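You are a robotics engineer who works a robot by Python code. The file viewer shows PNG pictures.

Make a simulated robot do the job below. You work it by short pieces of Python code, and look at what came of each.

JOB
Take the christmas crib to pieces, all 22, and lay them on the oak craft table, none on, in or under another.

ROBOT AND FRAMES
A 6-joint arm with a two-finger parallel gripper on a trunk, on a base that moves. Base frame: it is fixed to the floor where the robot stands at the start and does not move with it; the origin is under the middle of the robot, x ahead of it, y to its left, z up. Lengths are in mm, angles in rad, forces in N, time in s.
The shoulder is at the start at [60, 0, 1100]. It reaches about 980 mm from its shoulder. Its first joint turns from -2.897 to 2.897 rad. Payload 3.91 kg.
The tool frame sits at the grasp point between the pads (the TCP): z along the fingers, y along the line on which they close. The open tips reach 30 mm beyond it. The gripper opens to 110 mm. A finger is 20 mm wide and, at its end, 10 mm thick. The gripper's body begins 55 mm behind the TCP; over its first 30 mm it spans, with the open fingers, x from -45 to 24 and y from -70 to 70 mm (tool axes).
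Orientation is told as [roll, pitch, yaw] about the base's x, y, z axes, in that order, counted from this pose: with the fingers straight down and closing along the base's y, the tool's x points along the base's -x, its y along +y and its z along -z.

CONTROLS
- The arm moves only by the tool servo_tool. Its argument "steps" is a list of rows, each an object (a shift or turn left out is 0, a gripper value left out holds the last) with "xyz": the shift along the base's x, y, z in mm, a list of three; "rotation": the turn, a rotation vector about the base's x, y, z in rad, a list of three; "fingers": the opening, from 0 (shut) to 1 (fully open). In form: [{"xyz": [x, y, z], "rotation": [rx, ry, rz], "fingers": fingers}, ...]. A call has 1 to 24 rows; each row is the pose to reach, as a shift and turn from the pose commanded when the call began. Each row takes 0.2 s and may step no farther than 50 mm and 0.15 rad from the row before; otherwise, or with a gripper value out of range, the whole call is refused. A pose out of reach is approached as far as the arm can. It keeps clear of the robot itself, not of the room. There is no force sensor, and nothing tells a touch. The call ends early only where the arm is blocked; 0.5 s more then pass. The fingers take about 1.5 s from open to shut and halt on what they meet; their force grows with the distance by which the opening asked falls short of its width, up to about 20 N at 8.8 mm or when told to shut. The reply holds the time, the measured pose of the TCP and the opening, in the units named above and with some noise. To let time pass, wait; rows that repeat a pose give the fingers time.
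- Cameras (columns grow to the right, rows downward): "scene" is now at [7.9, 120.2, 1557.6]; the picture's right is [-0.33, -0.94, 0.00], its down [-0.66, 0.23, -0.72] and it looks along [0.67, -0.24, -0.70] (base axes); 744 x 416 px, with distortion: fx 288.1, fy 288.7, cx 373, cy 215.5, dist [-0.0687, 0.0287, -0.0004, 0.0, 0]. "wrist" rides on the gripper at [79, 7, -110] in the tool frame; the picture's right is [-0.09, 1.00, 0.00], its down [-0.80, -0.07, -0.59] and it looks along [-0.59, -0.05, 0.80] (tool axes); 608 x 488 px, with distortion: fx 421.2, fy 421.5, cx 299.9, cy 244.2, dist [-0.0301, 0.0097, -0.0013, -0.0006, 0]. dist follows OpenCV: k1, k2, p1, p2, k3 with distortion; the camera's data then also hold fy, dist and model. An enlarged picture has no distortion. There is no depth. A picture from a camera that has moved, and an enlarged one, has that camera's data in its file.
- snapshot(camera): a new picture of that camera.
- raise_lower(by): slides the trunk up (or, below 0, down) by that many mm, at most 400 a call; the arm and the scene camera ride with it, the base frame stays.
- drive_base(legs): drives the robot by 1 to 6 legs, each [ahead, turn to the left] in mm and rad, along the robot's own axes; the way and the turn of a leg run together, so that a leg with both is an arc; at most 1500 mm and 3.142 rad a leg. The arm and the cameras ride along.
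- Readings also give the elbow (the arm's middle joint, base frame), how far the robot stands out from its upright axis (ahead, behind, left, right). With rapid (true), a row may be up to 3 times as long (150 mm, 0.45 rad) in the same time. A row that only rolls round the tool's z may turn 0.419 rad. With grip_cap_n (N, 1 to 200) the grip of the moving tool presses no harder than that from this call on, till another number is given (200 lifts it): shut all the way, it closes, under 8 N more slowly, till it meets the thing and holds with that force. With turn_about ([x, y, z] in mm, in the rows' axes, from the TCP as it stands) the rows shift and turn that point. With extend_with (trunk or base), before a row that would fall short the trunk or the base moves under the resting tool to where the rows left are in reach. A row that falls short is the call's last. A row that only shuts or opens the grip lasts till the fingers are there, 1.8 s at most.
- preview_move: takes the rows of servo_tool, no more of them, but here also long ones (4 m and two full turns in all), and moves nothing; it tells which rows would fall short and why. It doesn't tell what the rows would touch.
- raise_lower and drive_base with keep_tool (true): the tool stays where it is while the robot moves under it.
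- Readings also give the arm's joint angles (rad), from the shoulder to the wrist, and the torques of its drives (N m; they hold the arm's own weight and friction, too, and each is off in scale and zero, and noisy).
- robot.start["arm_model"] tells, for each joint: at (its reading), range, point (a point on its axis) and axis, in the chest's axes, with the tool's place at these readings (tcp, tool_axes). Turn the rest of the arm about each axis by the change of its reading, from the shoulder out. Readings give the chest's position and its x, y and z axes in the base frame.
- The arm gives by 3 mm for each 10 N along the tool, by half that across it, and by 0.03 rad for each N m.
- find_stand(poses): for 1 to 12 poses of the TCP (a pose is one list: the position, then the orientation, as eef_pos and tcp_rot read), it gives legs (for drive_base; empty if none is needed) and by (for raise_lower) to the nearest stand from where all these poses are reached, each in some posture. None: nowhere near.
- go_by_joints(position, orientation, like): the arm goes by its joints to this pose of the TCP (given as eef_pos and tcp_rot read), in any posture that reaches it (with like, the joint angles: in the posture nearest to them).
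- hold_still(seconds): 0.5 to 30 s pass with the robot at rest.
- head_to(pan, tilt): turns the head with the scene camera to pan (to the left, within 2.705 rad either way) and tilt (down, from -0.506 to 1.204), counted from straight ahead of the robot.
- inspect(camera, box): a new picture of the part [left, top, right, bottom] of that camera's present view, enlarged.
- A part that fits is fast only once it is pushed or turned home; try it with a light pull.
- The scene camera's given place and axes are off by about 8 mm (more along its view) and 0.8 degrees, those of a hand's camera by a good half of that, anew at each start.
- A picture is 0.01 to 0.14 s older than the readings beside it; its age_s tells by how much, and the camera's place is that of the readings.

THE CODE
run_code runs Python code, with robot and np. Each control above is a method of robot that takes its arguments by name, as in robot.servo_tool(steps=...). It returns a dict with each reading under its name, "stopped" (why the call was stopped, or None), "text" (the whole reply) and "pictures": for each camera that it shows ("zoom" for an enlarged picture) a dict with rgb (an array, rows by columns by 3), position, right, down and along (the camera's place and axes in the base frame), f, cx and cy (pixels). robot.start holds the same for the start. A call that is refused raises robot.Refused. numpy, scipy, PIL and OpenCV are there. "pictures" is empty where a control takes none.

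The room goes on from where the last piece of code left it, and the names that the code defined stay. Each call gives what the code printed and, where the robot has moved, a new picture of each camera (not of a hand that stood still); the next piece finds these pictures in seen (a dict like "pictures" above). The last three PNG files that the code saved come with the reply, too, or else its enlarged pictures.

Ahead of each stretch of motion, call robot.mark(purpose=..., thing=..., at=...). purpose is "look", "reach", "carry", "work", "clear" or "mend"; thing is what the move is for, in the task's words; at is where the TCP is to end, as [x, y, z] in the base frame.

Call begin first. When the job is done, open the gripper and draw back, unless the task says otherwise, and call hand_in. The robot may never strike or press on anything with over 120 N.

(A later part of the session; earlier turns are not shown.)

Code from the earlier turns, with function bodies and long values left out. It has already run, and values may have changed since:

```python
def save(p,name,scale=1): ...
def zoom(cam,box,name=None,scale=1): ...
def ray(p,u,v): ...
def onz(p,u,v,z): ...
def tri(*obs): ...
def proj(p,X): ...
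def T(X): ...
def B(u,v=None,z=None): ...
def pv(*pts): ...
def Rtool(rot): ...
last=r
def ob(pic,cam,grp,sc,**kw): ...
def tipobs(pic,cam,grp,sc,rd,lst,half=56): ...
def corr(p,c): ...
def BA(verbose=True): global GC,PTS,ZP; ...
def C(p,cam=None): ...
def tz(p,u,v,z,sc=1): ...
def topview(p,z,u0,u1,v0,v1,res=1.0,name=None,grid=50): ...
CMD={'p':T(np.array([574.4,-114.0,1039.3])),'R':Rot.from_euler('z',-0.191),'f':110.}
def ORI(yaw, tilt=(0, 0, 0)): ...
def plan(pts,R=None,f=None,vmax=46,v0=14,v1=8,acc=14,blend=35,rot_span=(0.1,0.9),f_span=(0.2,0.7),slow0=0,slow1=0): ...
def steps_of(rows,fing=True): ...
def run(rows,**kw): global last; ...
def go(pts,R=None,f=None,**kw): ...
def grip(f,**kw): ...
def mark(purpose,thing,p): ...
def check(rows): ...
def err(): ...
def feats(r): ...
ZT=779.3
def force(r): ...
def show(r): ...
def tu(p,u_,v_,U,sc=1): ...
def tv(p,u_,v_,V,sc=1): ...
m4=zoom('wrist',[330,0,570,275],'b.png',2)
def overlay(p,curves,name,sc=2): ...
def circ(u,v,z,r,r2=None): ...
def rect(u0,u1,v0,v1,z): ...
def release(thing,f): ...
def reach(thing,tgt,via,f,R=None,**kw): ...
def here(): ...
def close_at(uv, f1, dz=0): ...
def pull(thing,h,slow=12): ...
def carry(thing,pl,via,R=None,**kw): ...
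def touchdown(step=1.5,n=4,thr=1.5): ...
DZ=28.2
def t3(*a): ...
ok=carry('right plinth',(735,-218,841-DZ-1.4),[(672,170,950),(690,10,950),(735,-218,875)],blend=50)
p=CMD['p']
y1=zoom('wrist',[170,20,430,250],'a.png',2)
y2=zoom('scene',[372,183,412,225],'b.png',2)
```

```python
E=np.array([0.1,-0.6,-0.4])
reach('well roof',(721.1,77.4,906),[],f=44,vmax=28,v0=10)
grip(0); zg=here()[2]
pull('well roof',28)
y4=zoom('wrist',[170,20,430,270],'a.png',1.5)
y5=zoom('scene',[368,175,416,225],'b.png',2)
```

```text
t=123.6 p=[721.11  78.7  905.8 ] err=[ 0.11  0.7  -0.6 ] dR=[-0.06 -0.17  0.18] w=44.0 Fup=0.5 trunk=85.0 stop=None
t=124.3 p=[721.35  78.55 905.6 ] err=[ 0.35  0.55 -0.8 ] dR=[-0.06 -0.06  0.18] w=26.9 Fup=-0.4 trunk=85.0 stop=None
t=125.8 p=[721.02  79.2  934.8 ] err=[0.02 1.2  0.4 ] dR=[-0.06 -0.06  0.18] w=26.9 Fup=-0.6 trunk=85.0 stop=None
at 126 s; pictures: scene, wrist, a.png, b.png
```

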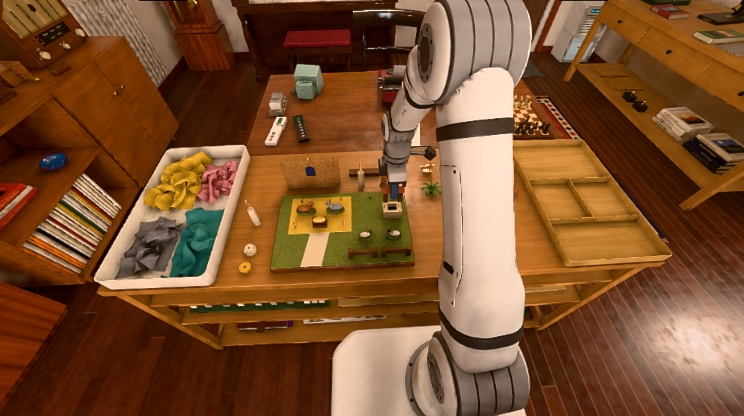

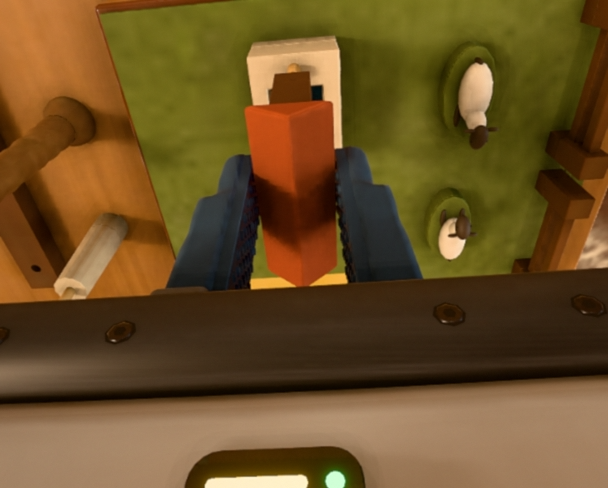

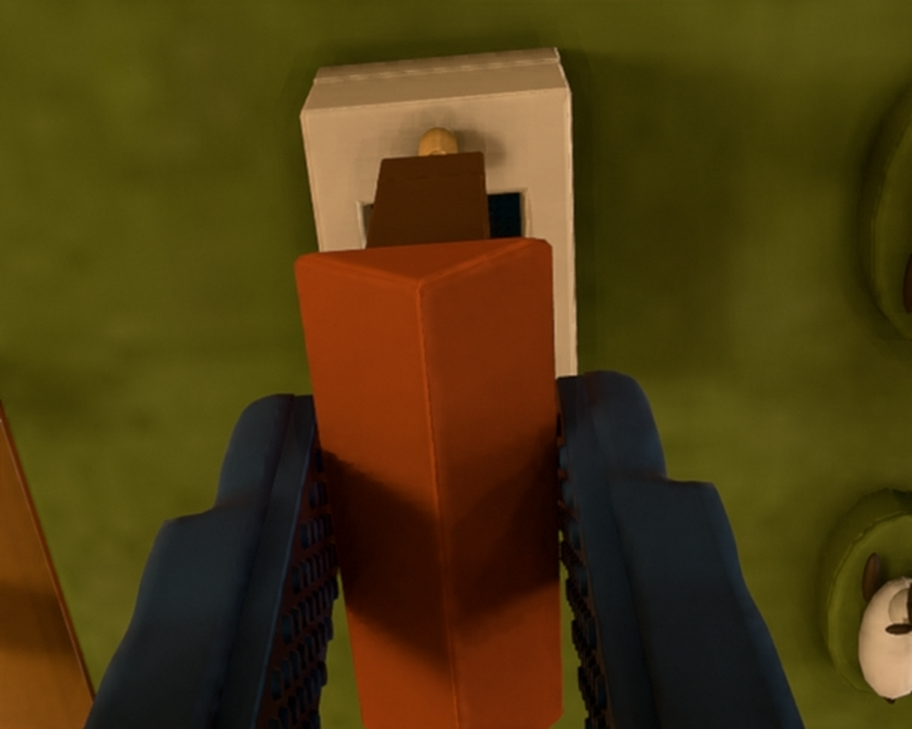

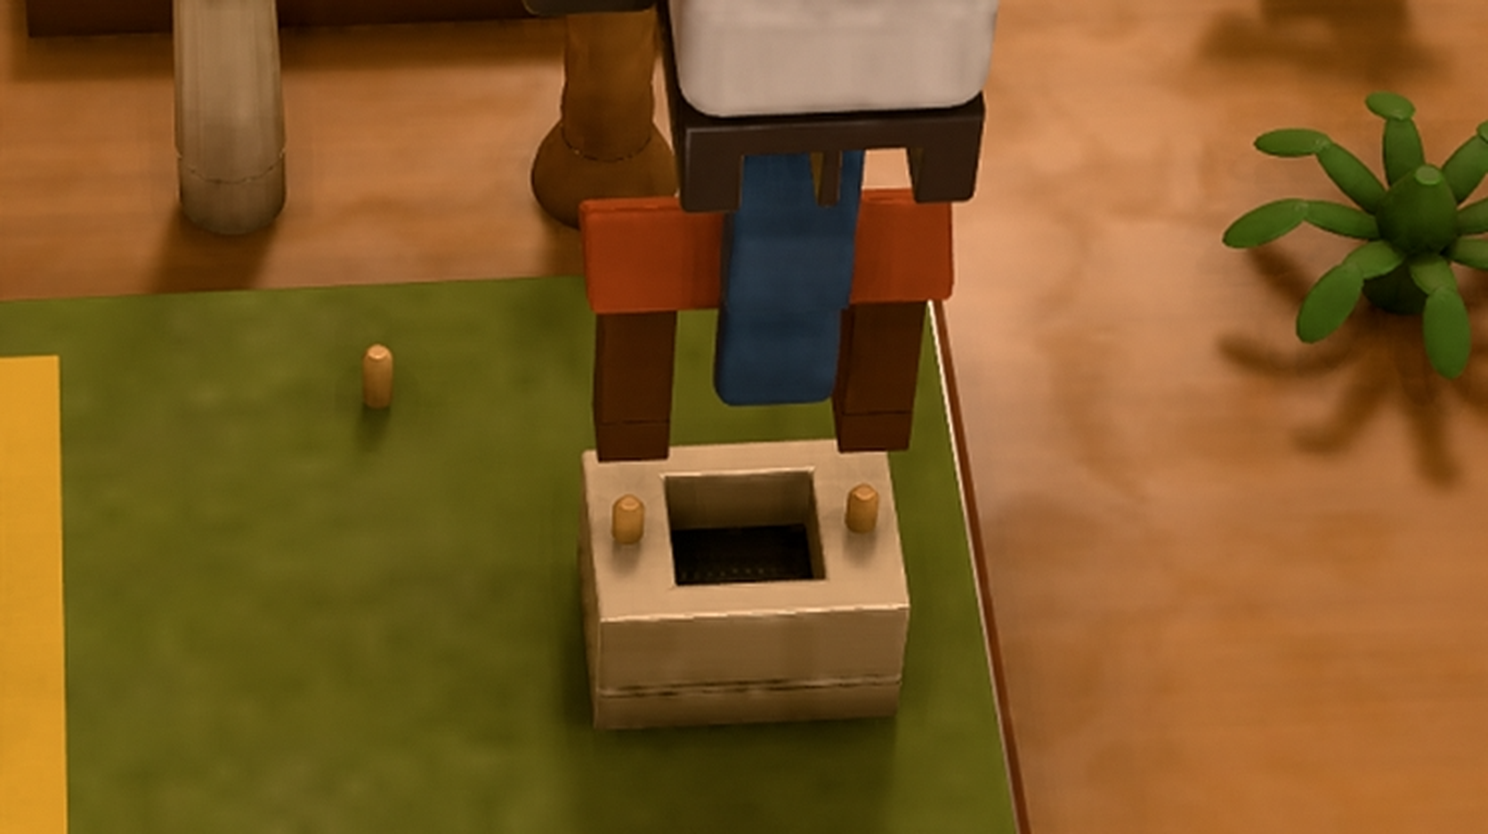

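```python
def touchdown(step=1.5,n=4,thr=1.5):
    for i in range(n):
        if force(last)>thr or err()[2]>0.95: return True
        run([(CMD['p']+[0,0,-step],CMD['R'],CMD['f'])])
    return force(last)>thr or err()[2]>0.95
ok=carry('well roof',(735,-140,ZT+zg-840.6-1.8),[(728,-20,938),(735,-140,905)],blend=40,vmax=40)
assert ok
release('well roof',50)
p=CMD['p']
E=np.array([0.2,0.3,-0.4])
reach('well',(721.1,77.6,846),[p+[0,0,62],(720.9,77.3,908)],f=62,blend=30)
z1_=zoom('wrist',[150,40,450,280],'a.png',1.2)
```

```text
t=128.0 p=[ 733.96 -138.99  842.5 ] err=[-1.04  1.01 -0.  ] dR=[-0.06 -0.17  0.18] w=26.9 Fup=2.2 trunk=85.0 stop=None
down True z 842.5
t=128.8 p=[ 736.24 -138.14  842.  ] err=[ 1.24  1.86 -0.5 ] dR=[-0.17 -0.06 -0.05] w=50.0 Fup=-0.5 trunk=85.0 stop=None
t=131.2 p=[720.69  77.2  845.3 ] err=[-0.21 -0.1  -1.1 ] dR=[-0.06  0.06 -0.1 ] w=61.3 Fup=0.4 trunk=85.0 stop=None
at 131 s; pictures: scene, wrist, a.png
```

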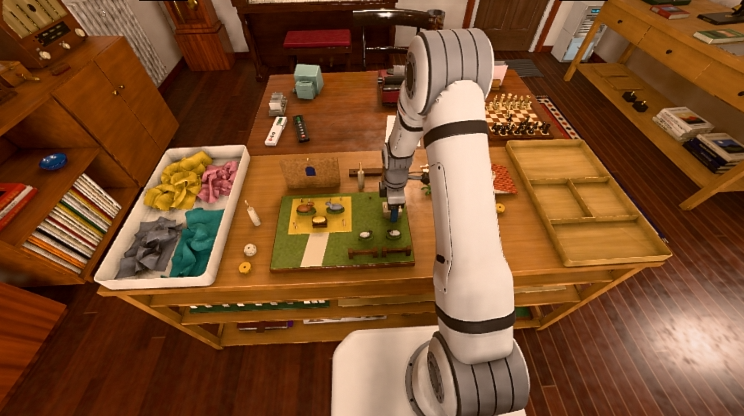

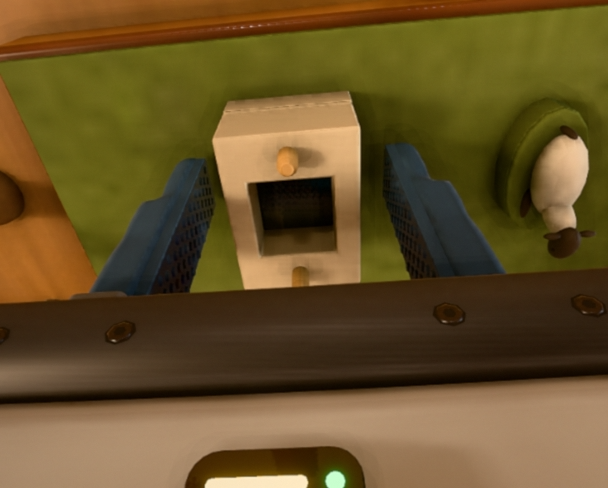

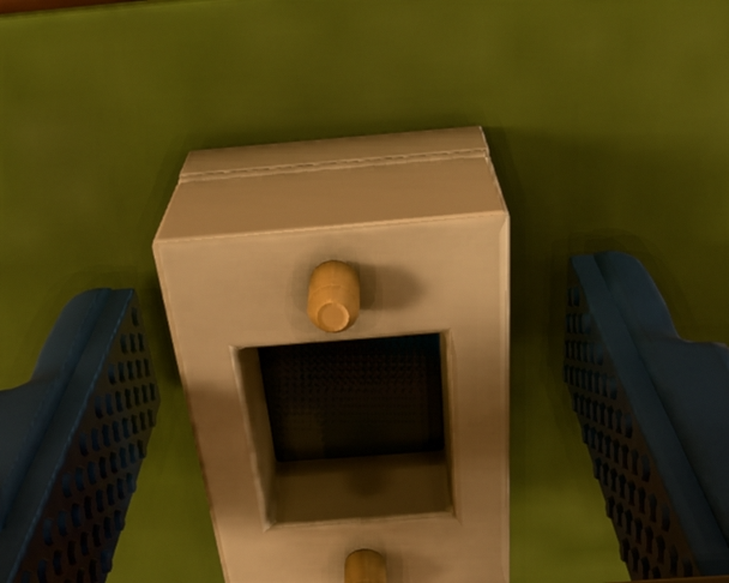

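```python
grip(0); zg=here()[2]
pull('well',26)
z2_=zoom('scene',[345,190,420,250],'b.png',2)
z3_=zoom('wrist',[150,40,450,280],'a.png',1.2)
```

```text
t=132.5 p=[720.81  77.63 846.3 ] err=[-0.09  0.33 -0.1 ] dR=[-0.17  0.06 -0.1 ] w=41.5 Fup=0.4 trunk=85.0 stop=None
t=134.0 p=[721.73  77.09 871.3 ] err=[ 0.83 -0.21 -1.1 ] dR=[-0.06  0.06 -0.1 ] w=41.5 Fup=-1.2 trunk=85.0 stop=None
at 134 s; pictures: scene, wrist, b.png, a.png
```

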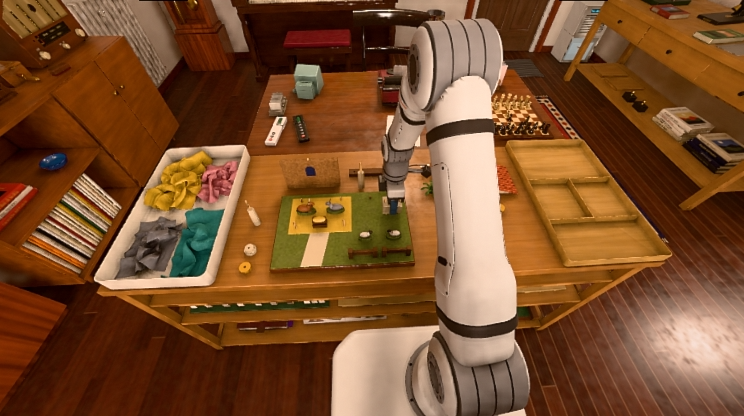

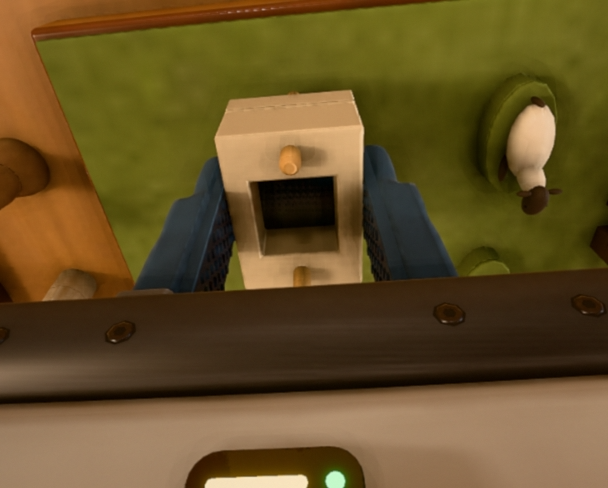

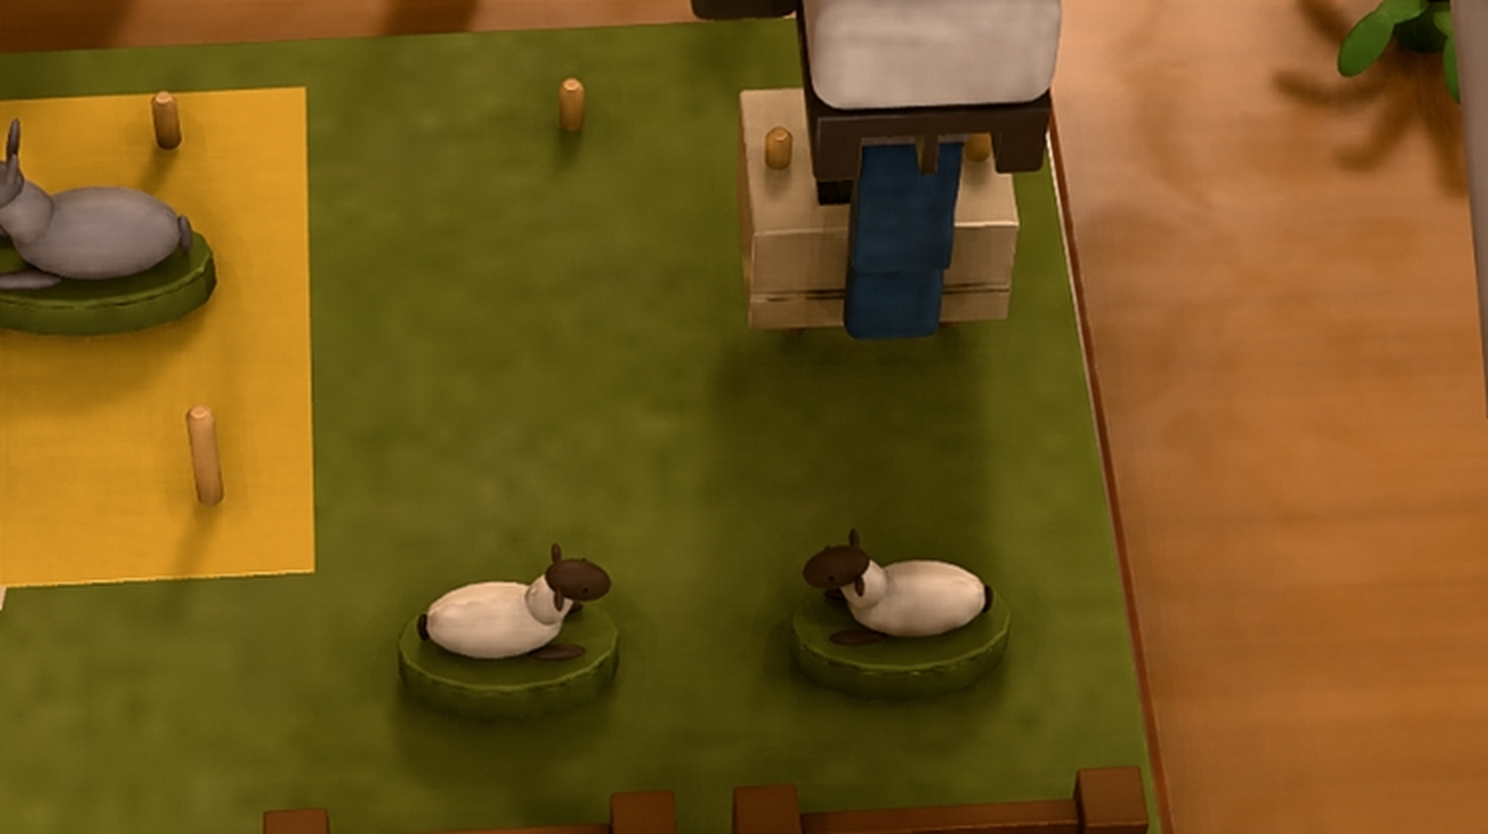

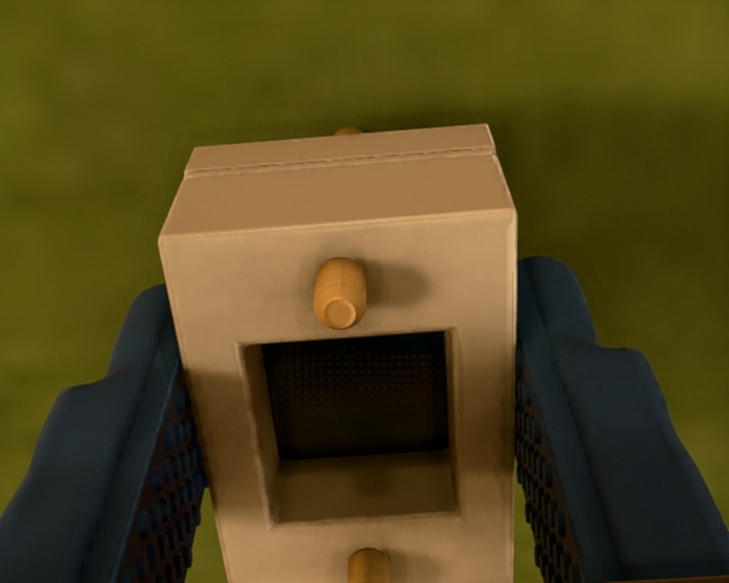

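```python
ok=carry('well',(725,-45,zg-DZ-1.4),[(725,-45,874)],blend=30,vmax=34,v0=8,acc=10)
aa=zoom('scene',[288,192,358,236],'a.png',2)
an={'ox':(739.5,351,15,33),'donkey':(740,259,14,31),'sheepL':(631.5,166.5,16,23),'sheepR':(632,77.5,16,23)}
cs=[circ(a[0],a[1],z,a[2],a[3]) for a in an.values() for z in (807.3,817.3)]+[rect(675.8,699.6,285,326.3,836),rect(675.8,699.6,284.3,328,807.3)]
overlay(aa,cs,'a.png');overlay(z2_,cs,'b.png');overlay(m4,cs,'c.png')
```

```text
t=136.0 p=[725.98 -45.61 818.1 ] err=[ 0.98 -0.61  1.4 ] dR=[-0.17  0.06 -0.1 ] w=41.5 Fup=-0.8 trunk=85.0 stop=None
down True z 818.1
at 136 s; pictures: scene, wrist, a.png, b.png, c.png
```

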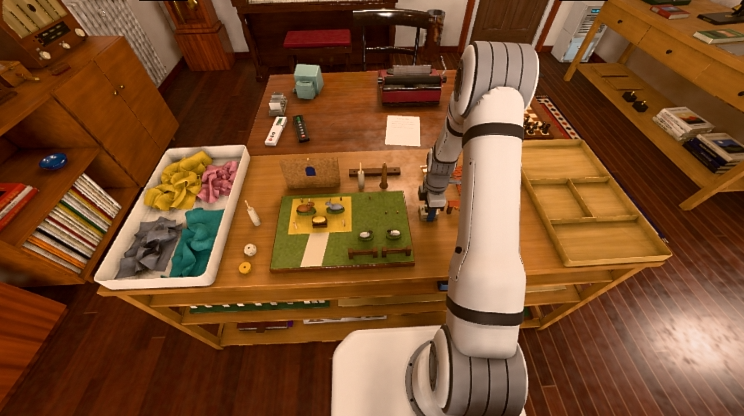

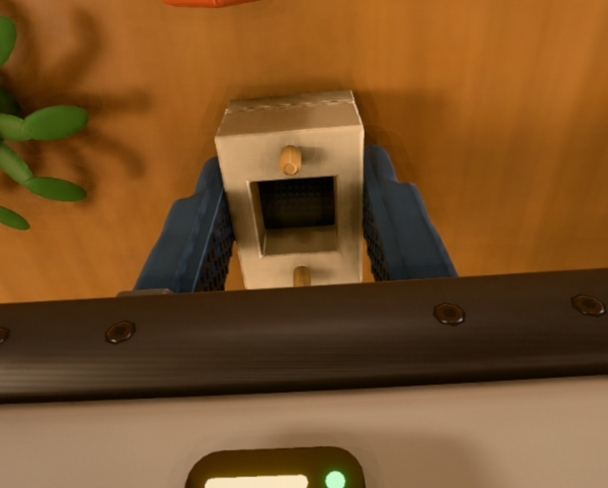

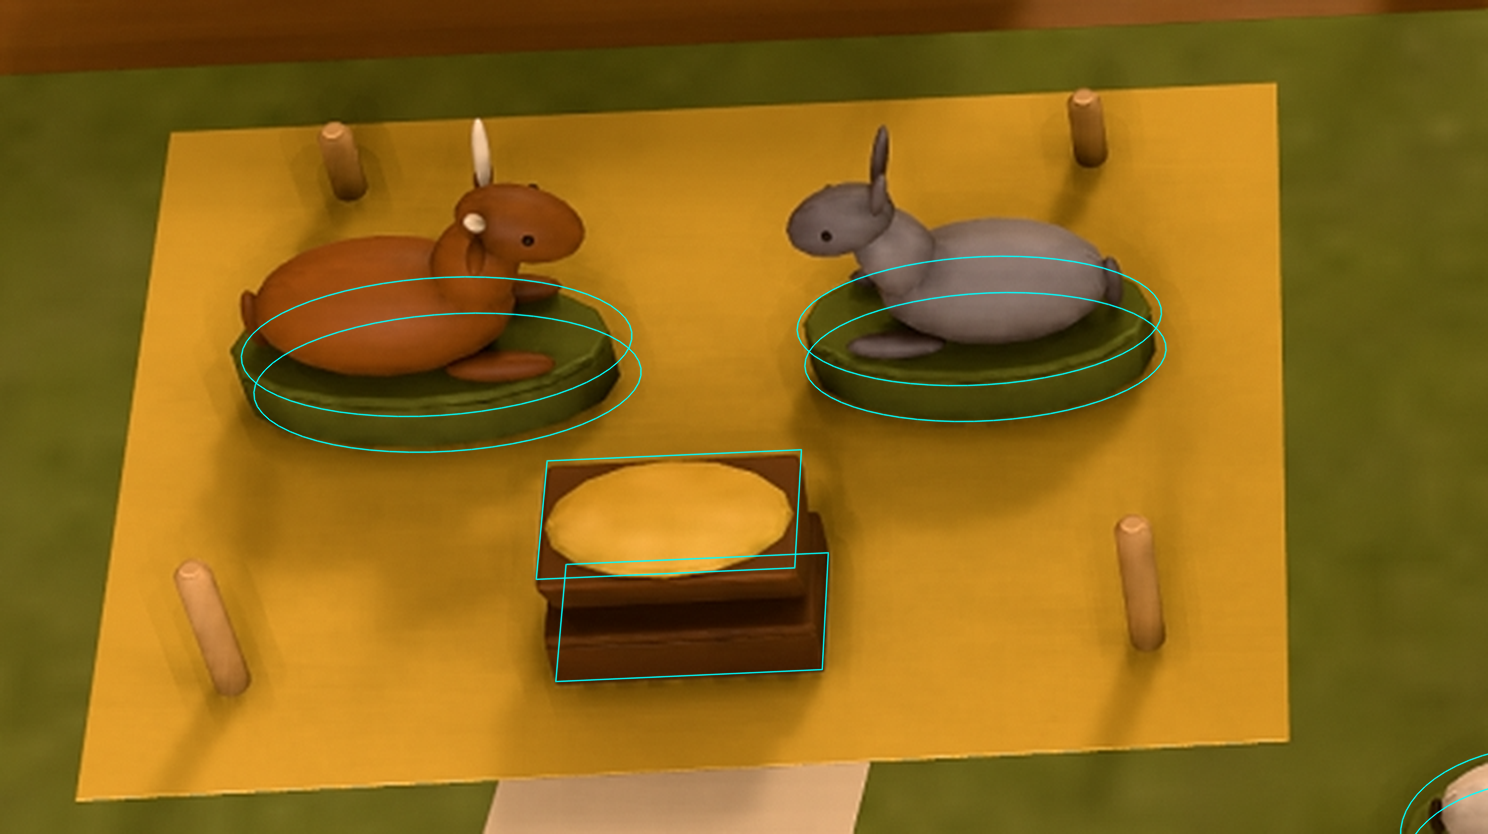

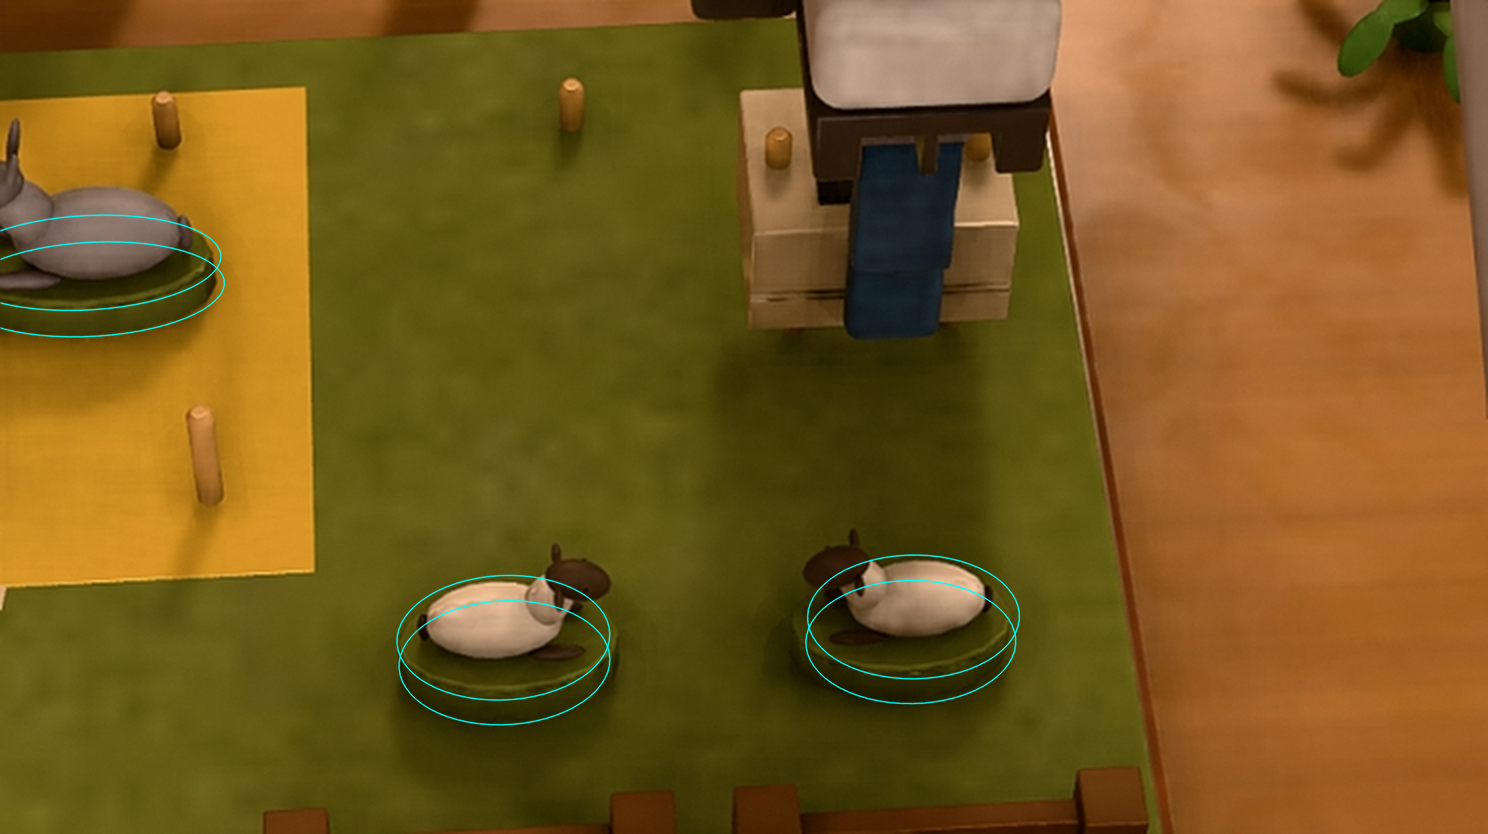

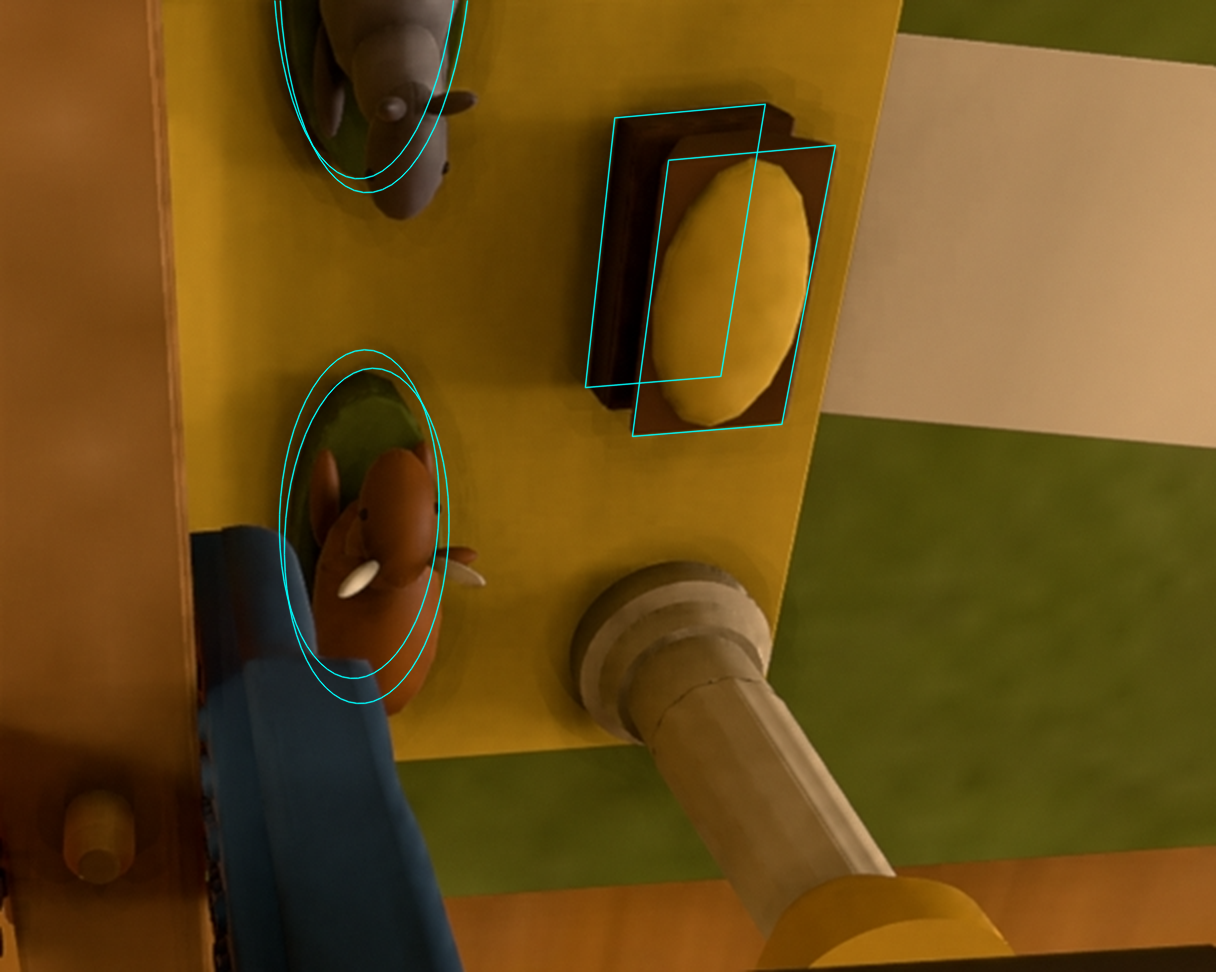

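```python
release('well',60)
p=CMD['p']
E=np.array([0.4,0.6,-0.3])
reach('ox',(739.3,354.5,840.3),[p+[0,0,70],(735,150,920),(738.9,353.9,920)],f=46,blend=35)
ab=zoom('wrist',[150,40,450,280],'a.png',1.5)
```

```text
t=136.7 p=[725.65 -45.47 816.3 ] err=[ 0.65 -0.47 -0.4 ] dR=[-0.06  0.06 -0.1 ] w=59.6 Fup=0.7 trunk=85.0 stop=None
t=140.0 p=[740.2  355.39 840.5 ] err=[ 1.3   1.49 -0.1 ] dR=[-0.06 -0.17 -0.1 ] w=46.6 Fup=-0.0 trunk=85.0 stop=None
at 140 s; pictures: scene, wrist, a.png
```

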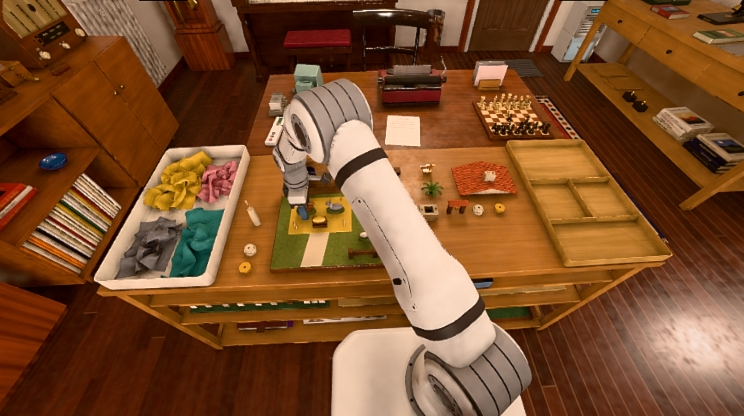

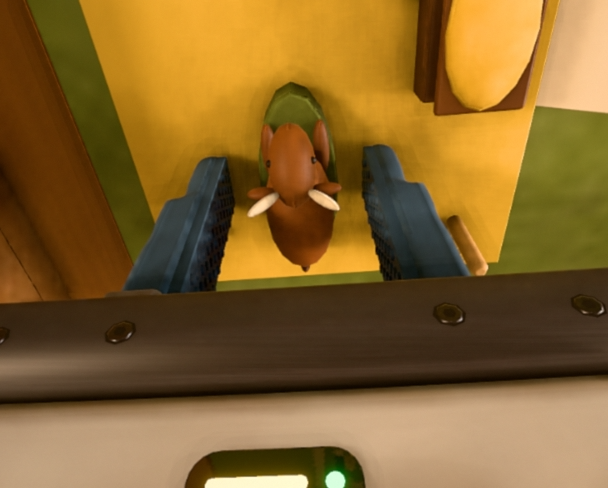

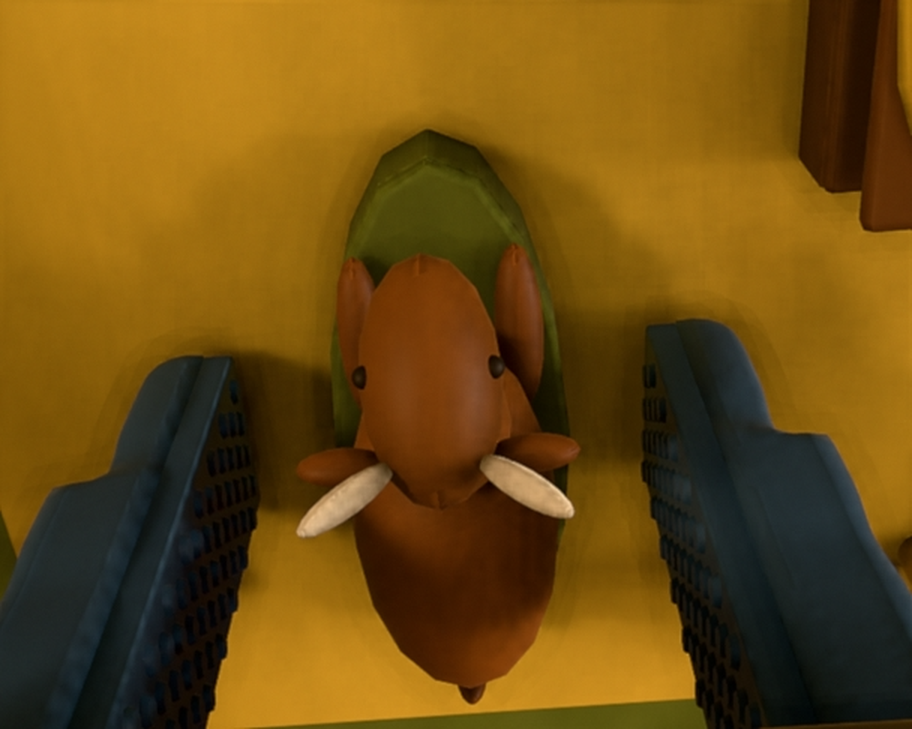

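```python
grip(0); zg=here()[2]
pull('ox',28,slow=9)
ac=zoom('scene',[275,180,345,240],'b.png',1.5)
ad=zoom('scene',[410,150,525,230],'c.png',2)
```

```text
t=141.2 p=[739.75 355.61 840.2 ] err=[ 0.85  1.71 -0.4 ] dR=[-0.06 -0.06 -0.1 ] w=26.3 Fup=-0.9 trunk=85.0 stop=None
t=142.8 p=[740.22 354.78 869.1 ] err=[1.32 0.88 0.5 ] dR=[-0.06 -0.06 -0.1 ] w=26.3 Fup=-0.4 trunk=85.0 stop=None
at 143 s; pictures: scene, wrist, b.png, c.png
```

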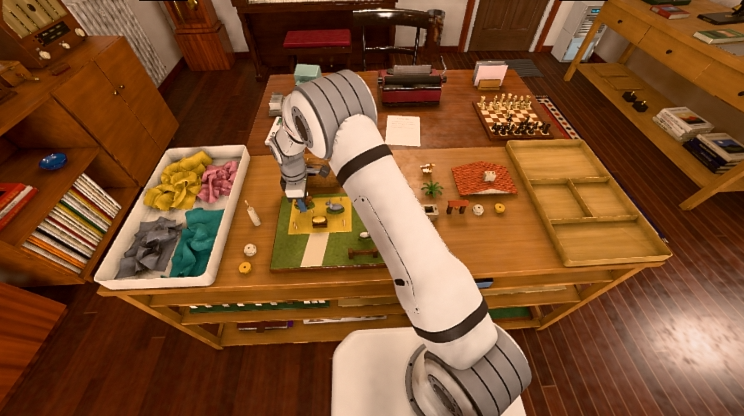

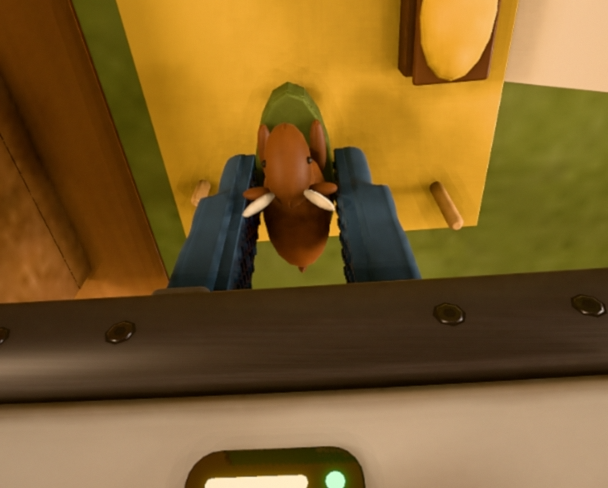

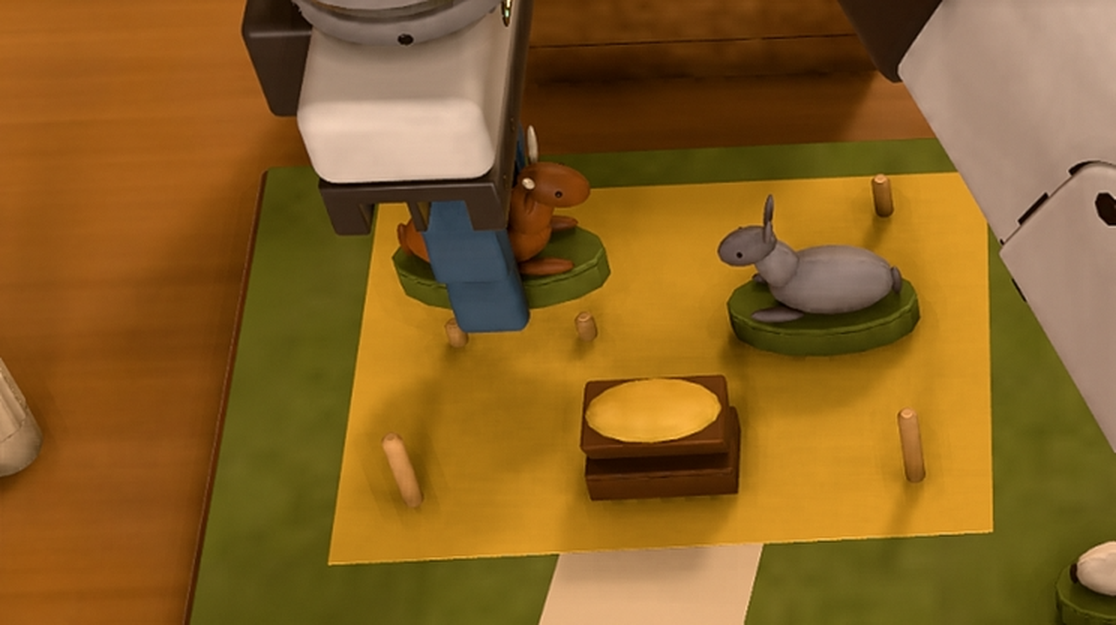

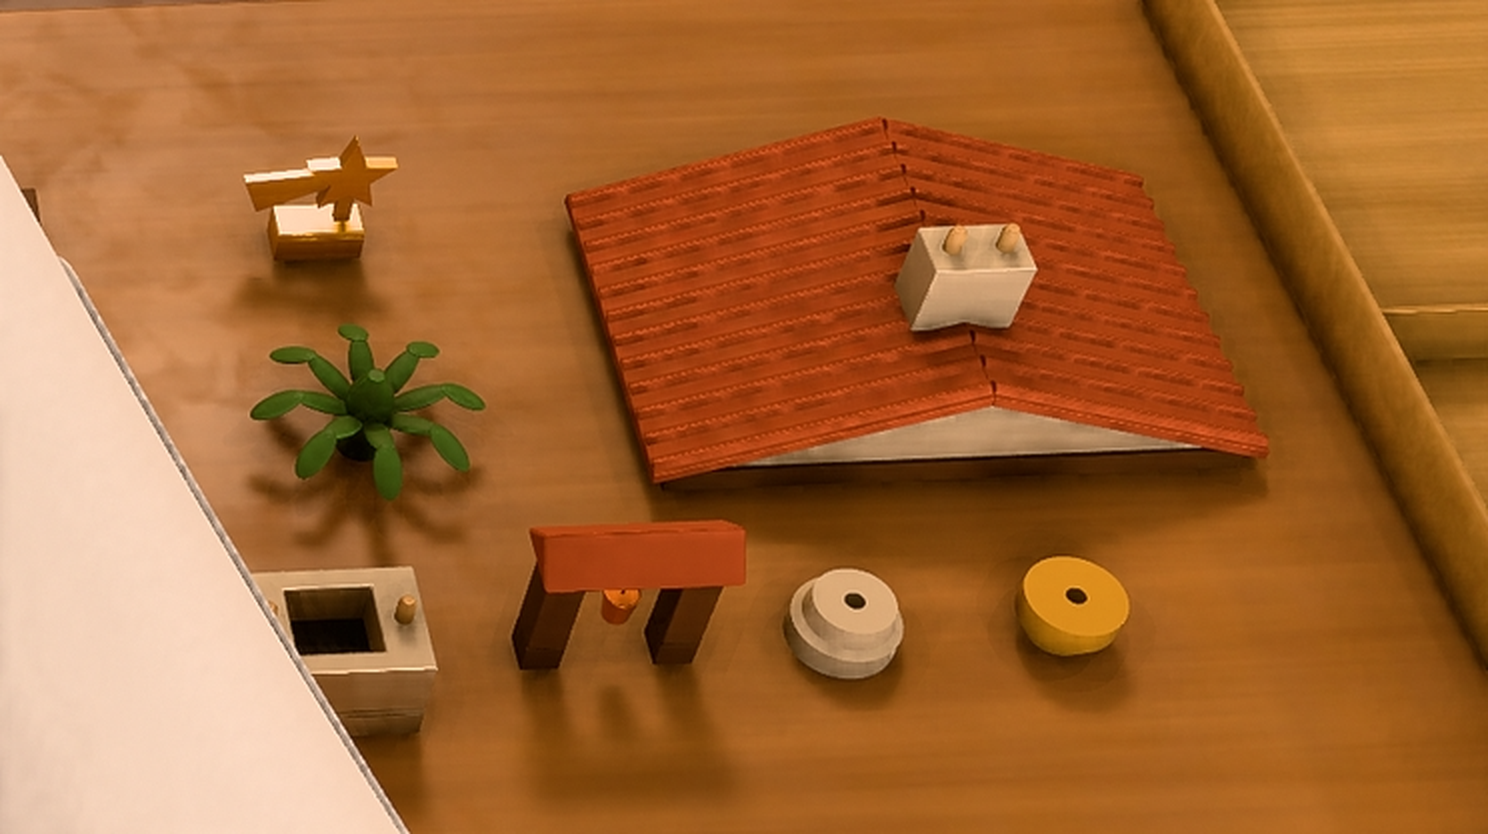

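```python
ok=carry('ox',(650,-290,zg-DZ-1.4),[(734,345,922),(665,-80,915),(650,-290,875)],blend=40)
assert ok
release('ox',46)
p=CMD['p']
reach('donkey',(739.5,259.7,840.3),[p+[0,0,85],(700,40,920),(739.1,259.1,920)],f=46,blend=35)
ae=zoom('wrist',[150,40,450,280],'a.png',1.2)
```

```text
t=147.1 p=[ 651.39 -290.    813.  ] err=[1.39 0.   2.4 ] dR=[-0.06 -0.17 -0.1 ] w=26.3 Fup=4.3 trunk=85.0 stop=None
down True z 813.0
t=147.9 p=[ 650.26 -288.89  810.1 ] err=[ 0.26  1.11 -0.5 ] dR=[-0.06 -0.17 -0.1 ] w=46.2 Fup=0.5 trunk=85.0 stop=None
t=152.0 p=[740.43 261.54 841.3 ] err=[1.33 2.44 0.7 ] dR=[-0.06 -0.17 -0.1 ] w=46.2 Fup=0.3 trunk=85.0 stop=None
at 152 s; pictures: scene, wrist, a.png
```

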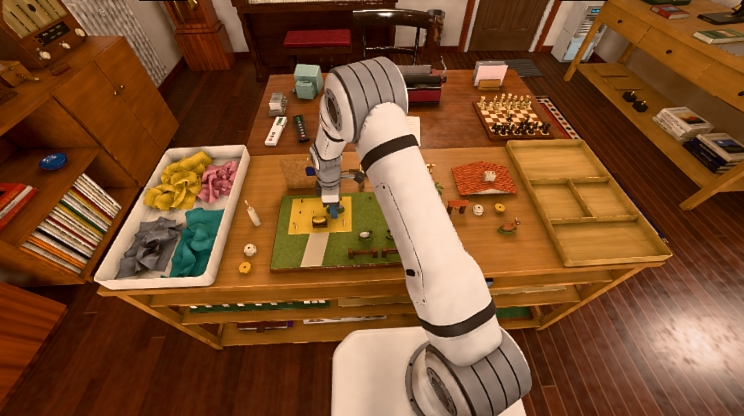

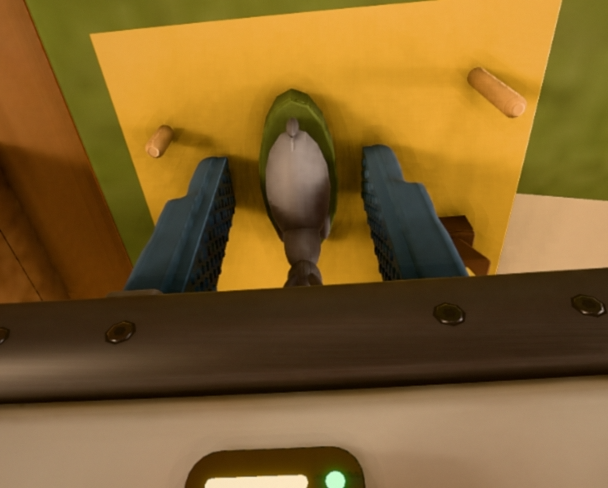

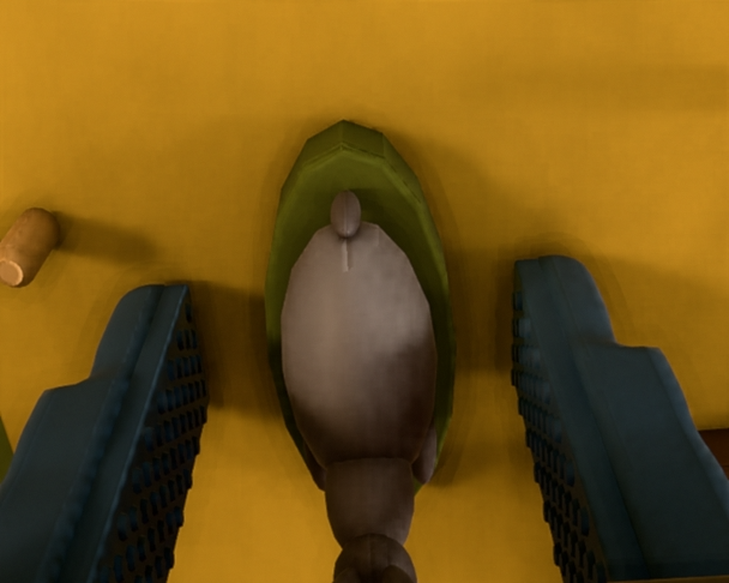

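```python
grip(0); zg=here()[2]
pull('donkey',28,slow=9)
af=zoom('scene',[295,180,365,240],'b.png',1.2)
```

```text
t=152.8 p=[739.35 260.83 839.4 ] err=[ 0.25  1.73 -1.2 ] dR=[-0.17  0.06 -0.1 ] w=26.1 Fup=-3.0 trunk=85.0 stop=None
t=154.3 p=[740.44 259.92 867.7 ] err=[ 1.34  0.82 -0.9 ] dR=[-0.06 -0.17 -0.1 ] w=26.2 Fup=-0.8 trunk=85.0 stop=None
at 154 s; pictures: scene, wrist, b.png
```

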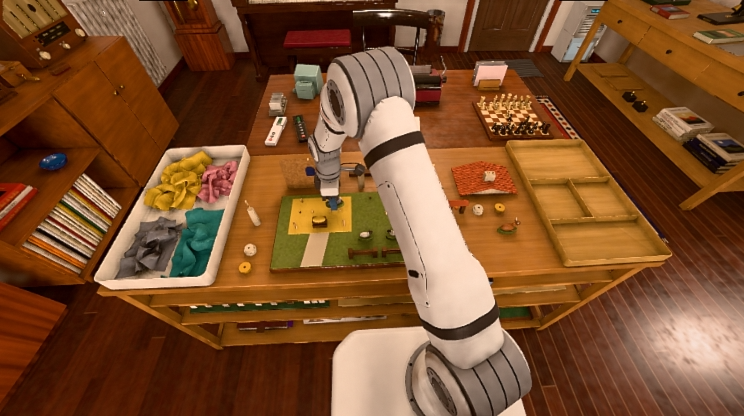

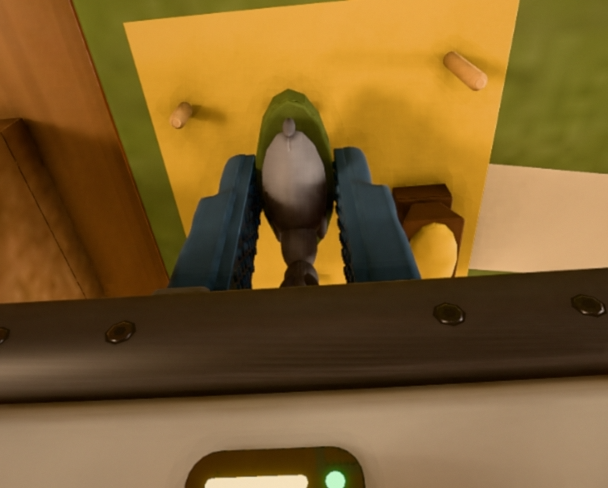

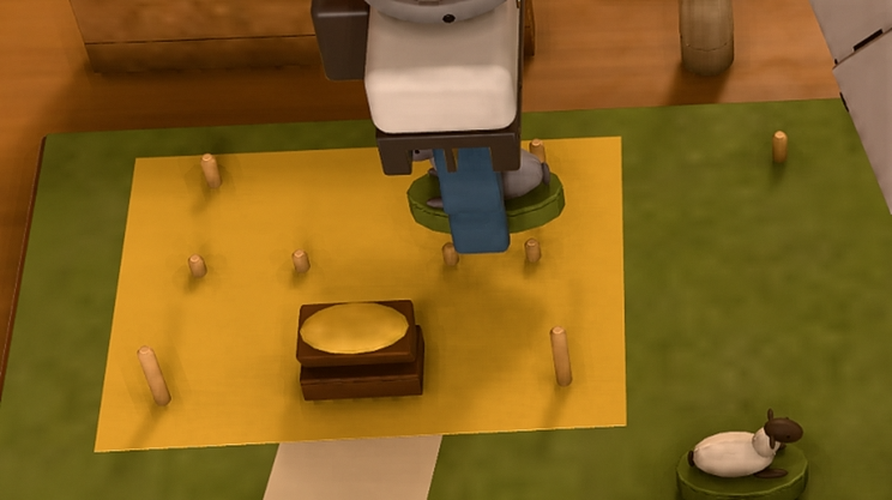

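```python
ok=carry('donkey',(650,-195,zg-DZ-1.0),[(728,225,905),(660,-60,902),(650,-195,870)],blend=40)
assert ok
release('donkey',46)
p=CMD['p']
reach('manger',(687.7,306,852),[p+[0,0,82],(675,100,908),(687.3,305.4,905)],f=46,blend=35)
ag=zoom('wrist',[150,40,450,280],'a.png',1.5)
```

```text
t=157.6 p=[ 649.92 -194.46  811.1 ] err=[-0.08  0.54  0.9 ] dR=[-0.17 -0.17 -0.1 ] w=26.2 Fup=5.5 trunk=85.0 stop=None
down True z 811.1
t=158.4 p=[ 650.38 -193.66  810.3 ] err=[0.38 1.34 0.1 ] dR=[-0.06 -0.06 -0.1 ] w=46.0 Fup=0.9 trunk=85.0 stop=None
t=162.1 p=[688.06 305.65 851.1 ] err=[ 0.76  0.25 -1.2 ] dR=[-0.17 -0.17 -0.1 ] w=46.0 Fup=0.5 trunk=85.0 stop=None
at 162 s; pictures: scene, wrist, a.png
```

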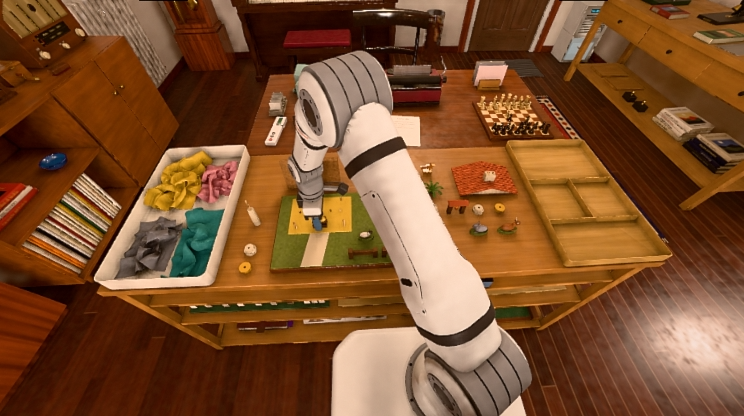

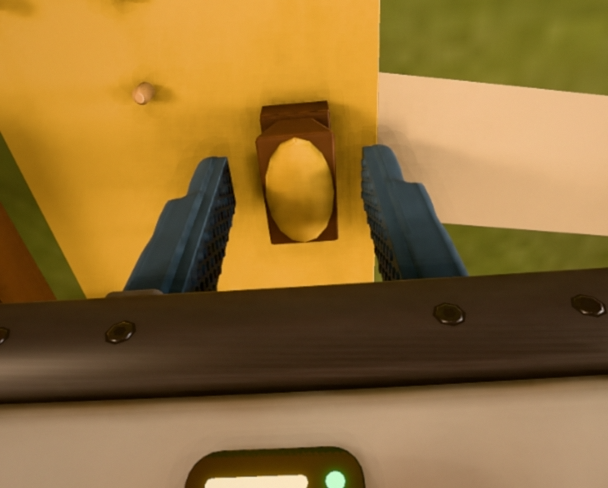

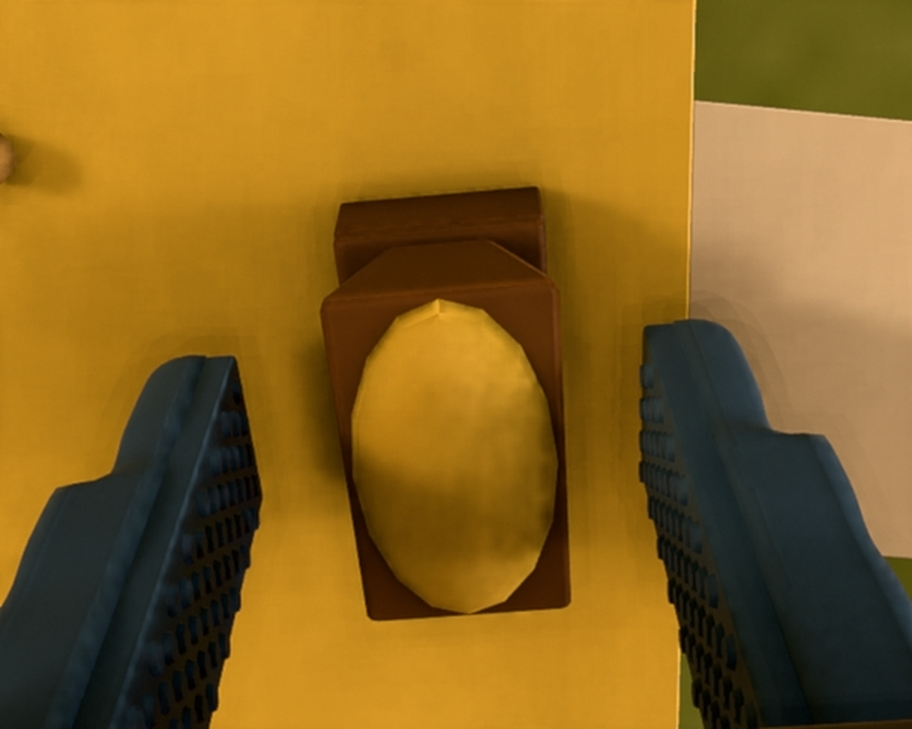

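```python
grip(0); zg=here()[2]
pull('manger',28,slow=9)
ah=zoom('scene',[285,190,355,245],'b.png',1.2)
ai=zoom('wrist',[150,40,450,280],'a.png',1.2)
```

```text
t=162.8 p=[686.48 306.46 851.8 ] err=[-0.82  1.06 -0.5 ] dR=[-0.17 -0.06 -0.1 ] w=24.8 Fup=-1.3 trunk=85.0 stop=None
t=164.3 p=[687.2 306.4 879.9] err=[-0.1  1.  -0.4] dR=[-0.17 -0.06 -0.1 ] w=24.6 Fup=-0.5 trunk=85.0 stop=None
at 164 s; pictures: scene, wrist, b.png, a.png
```

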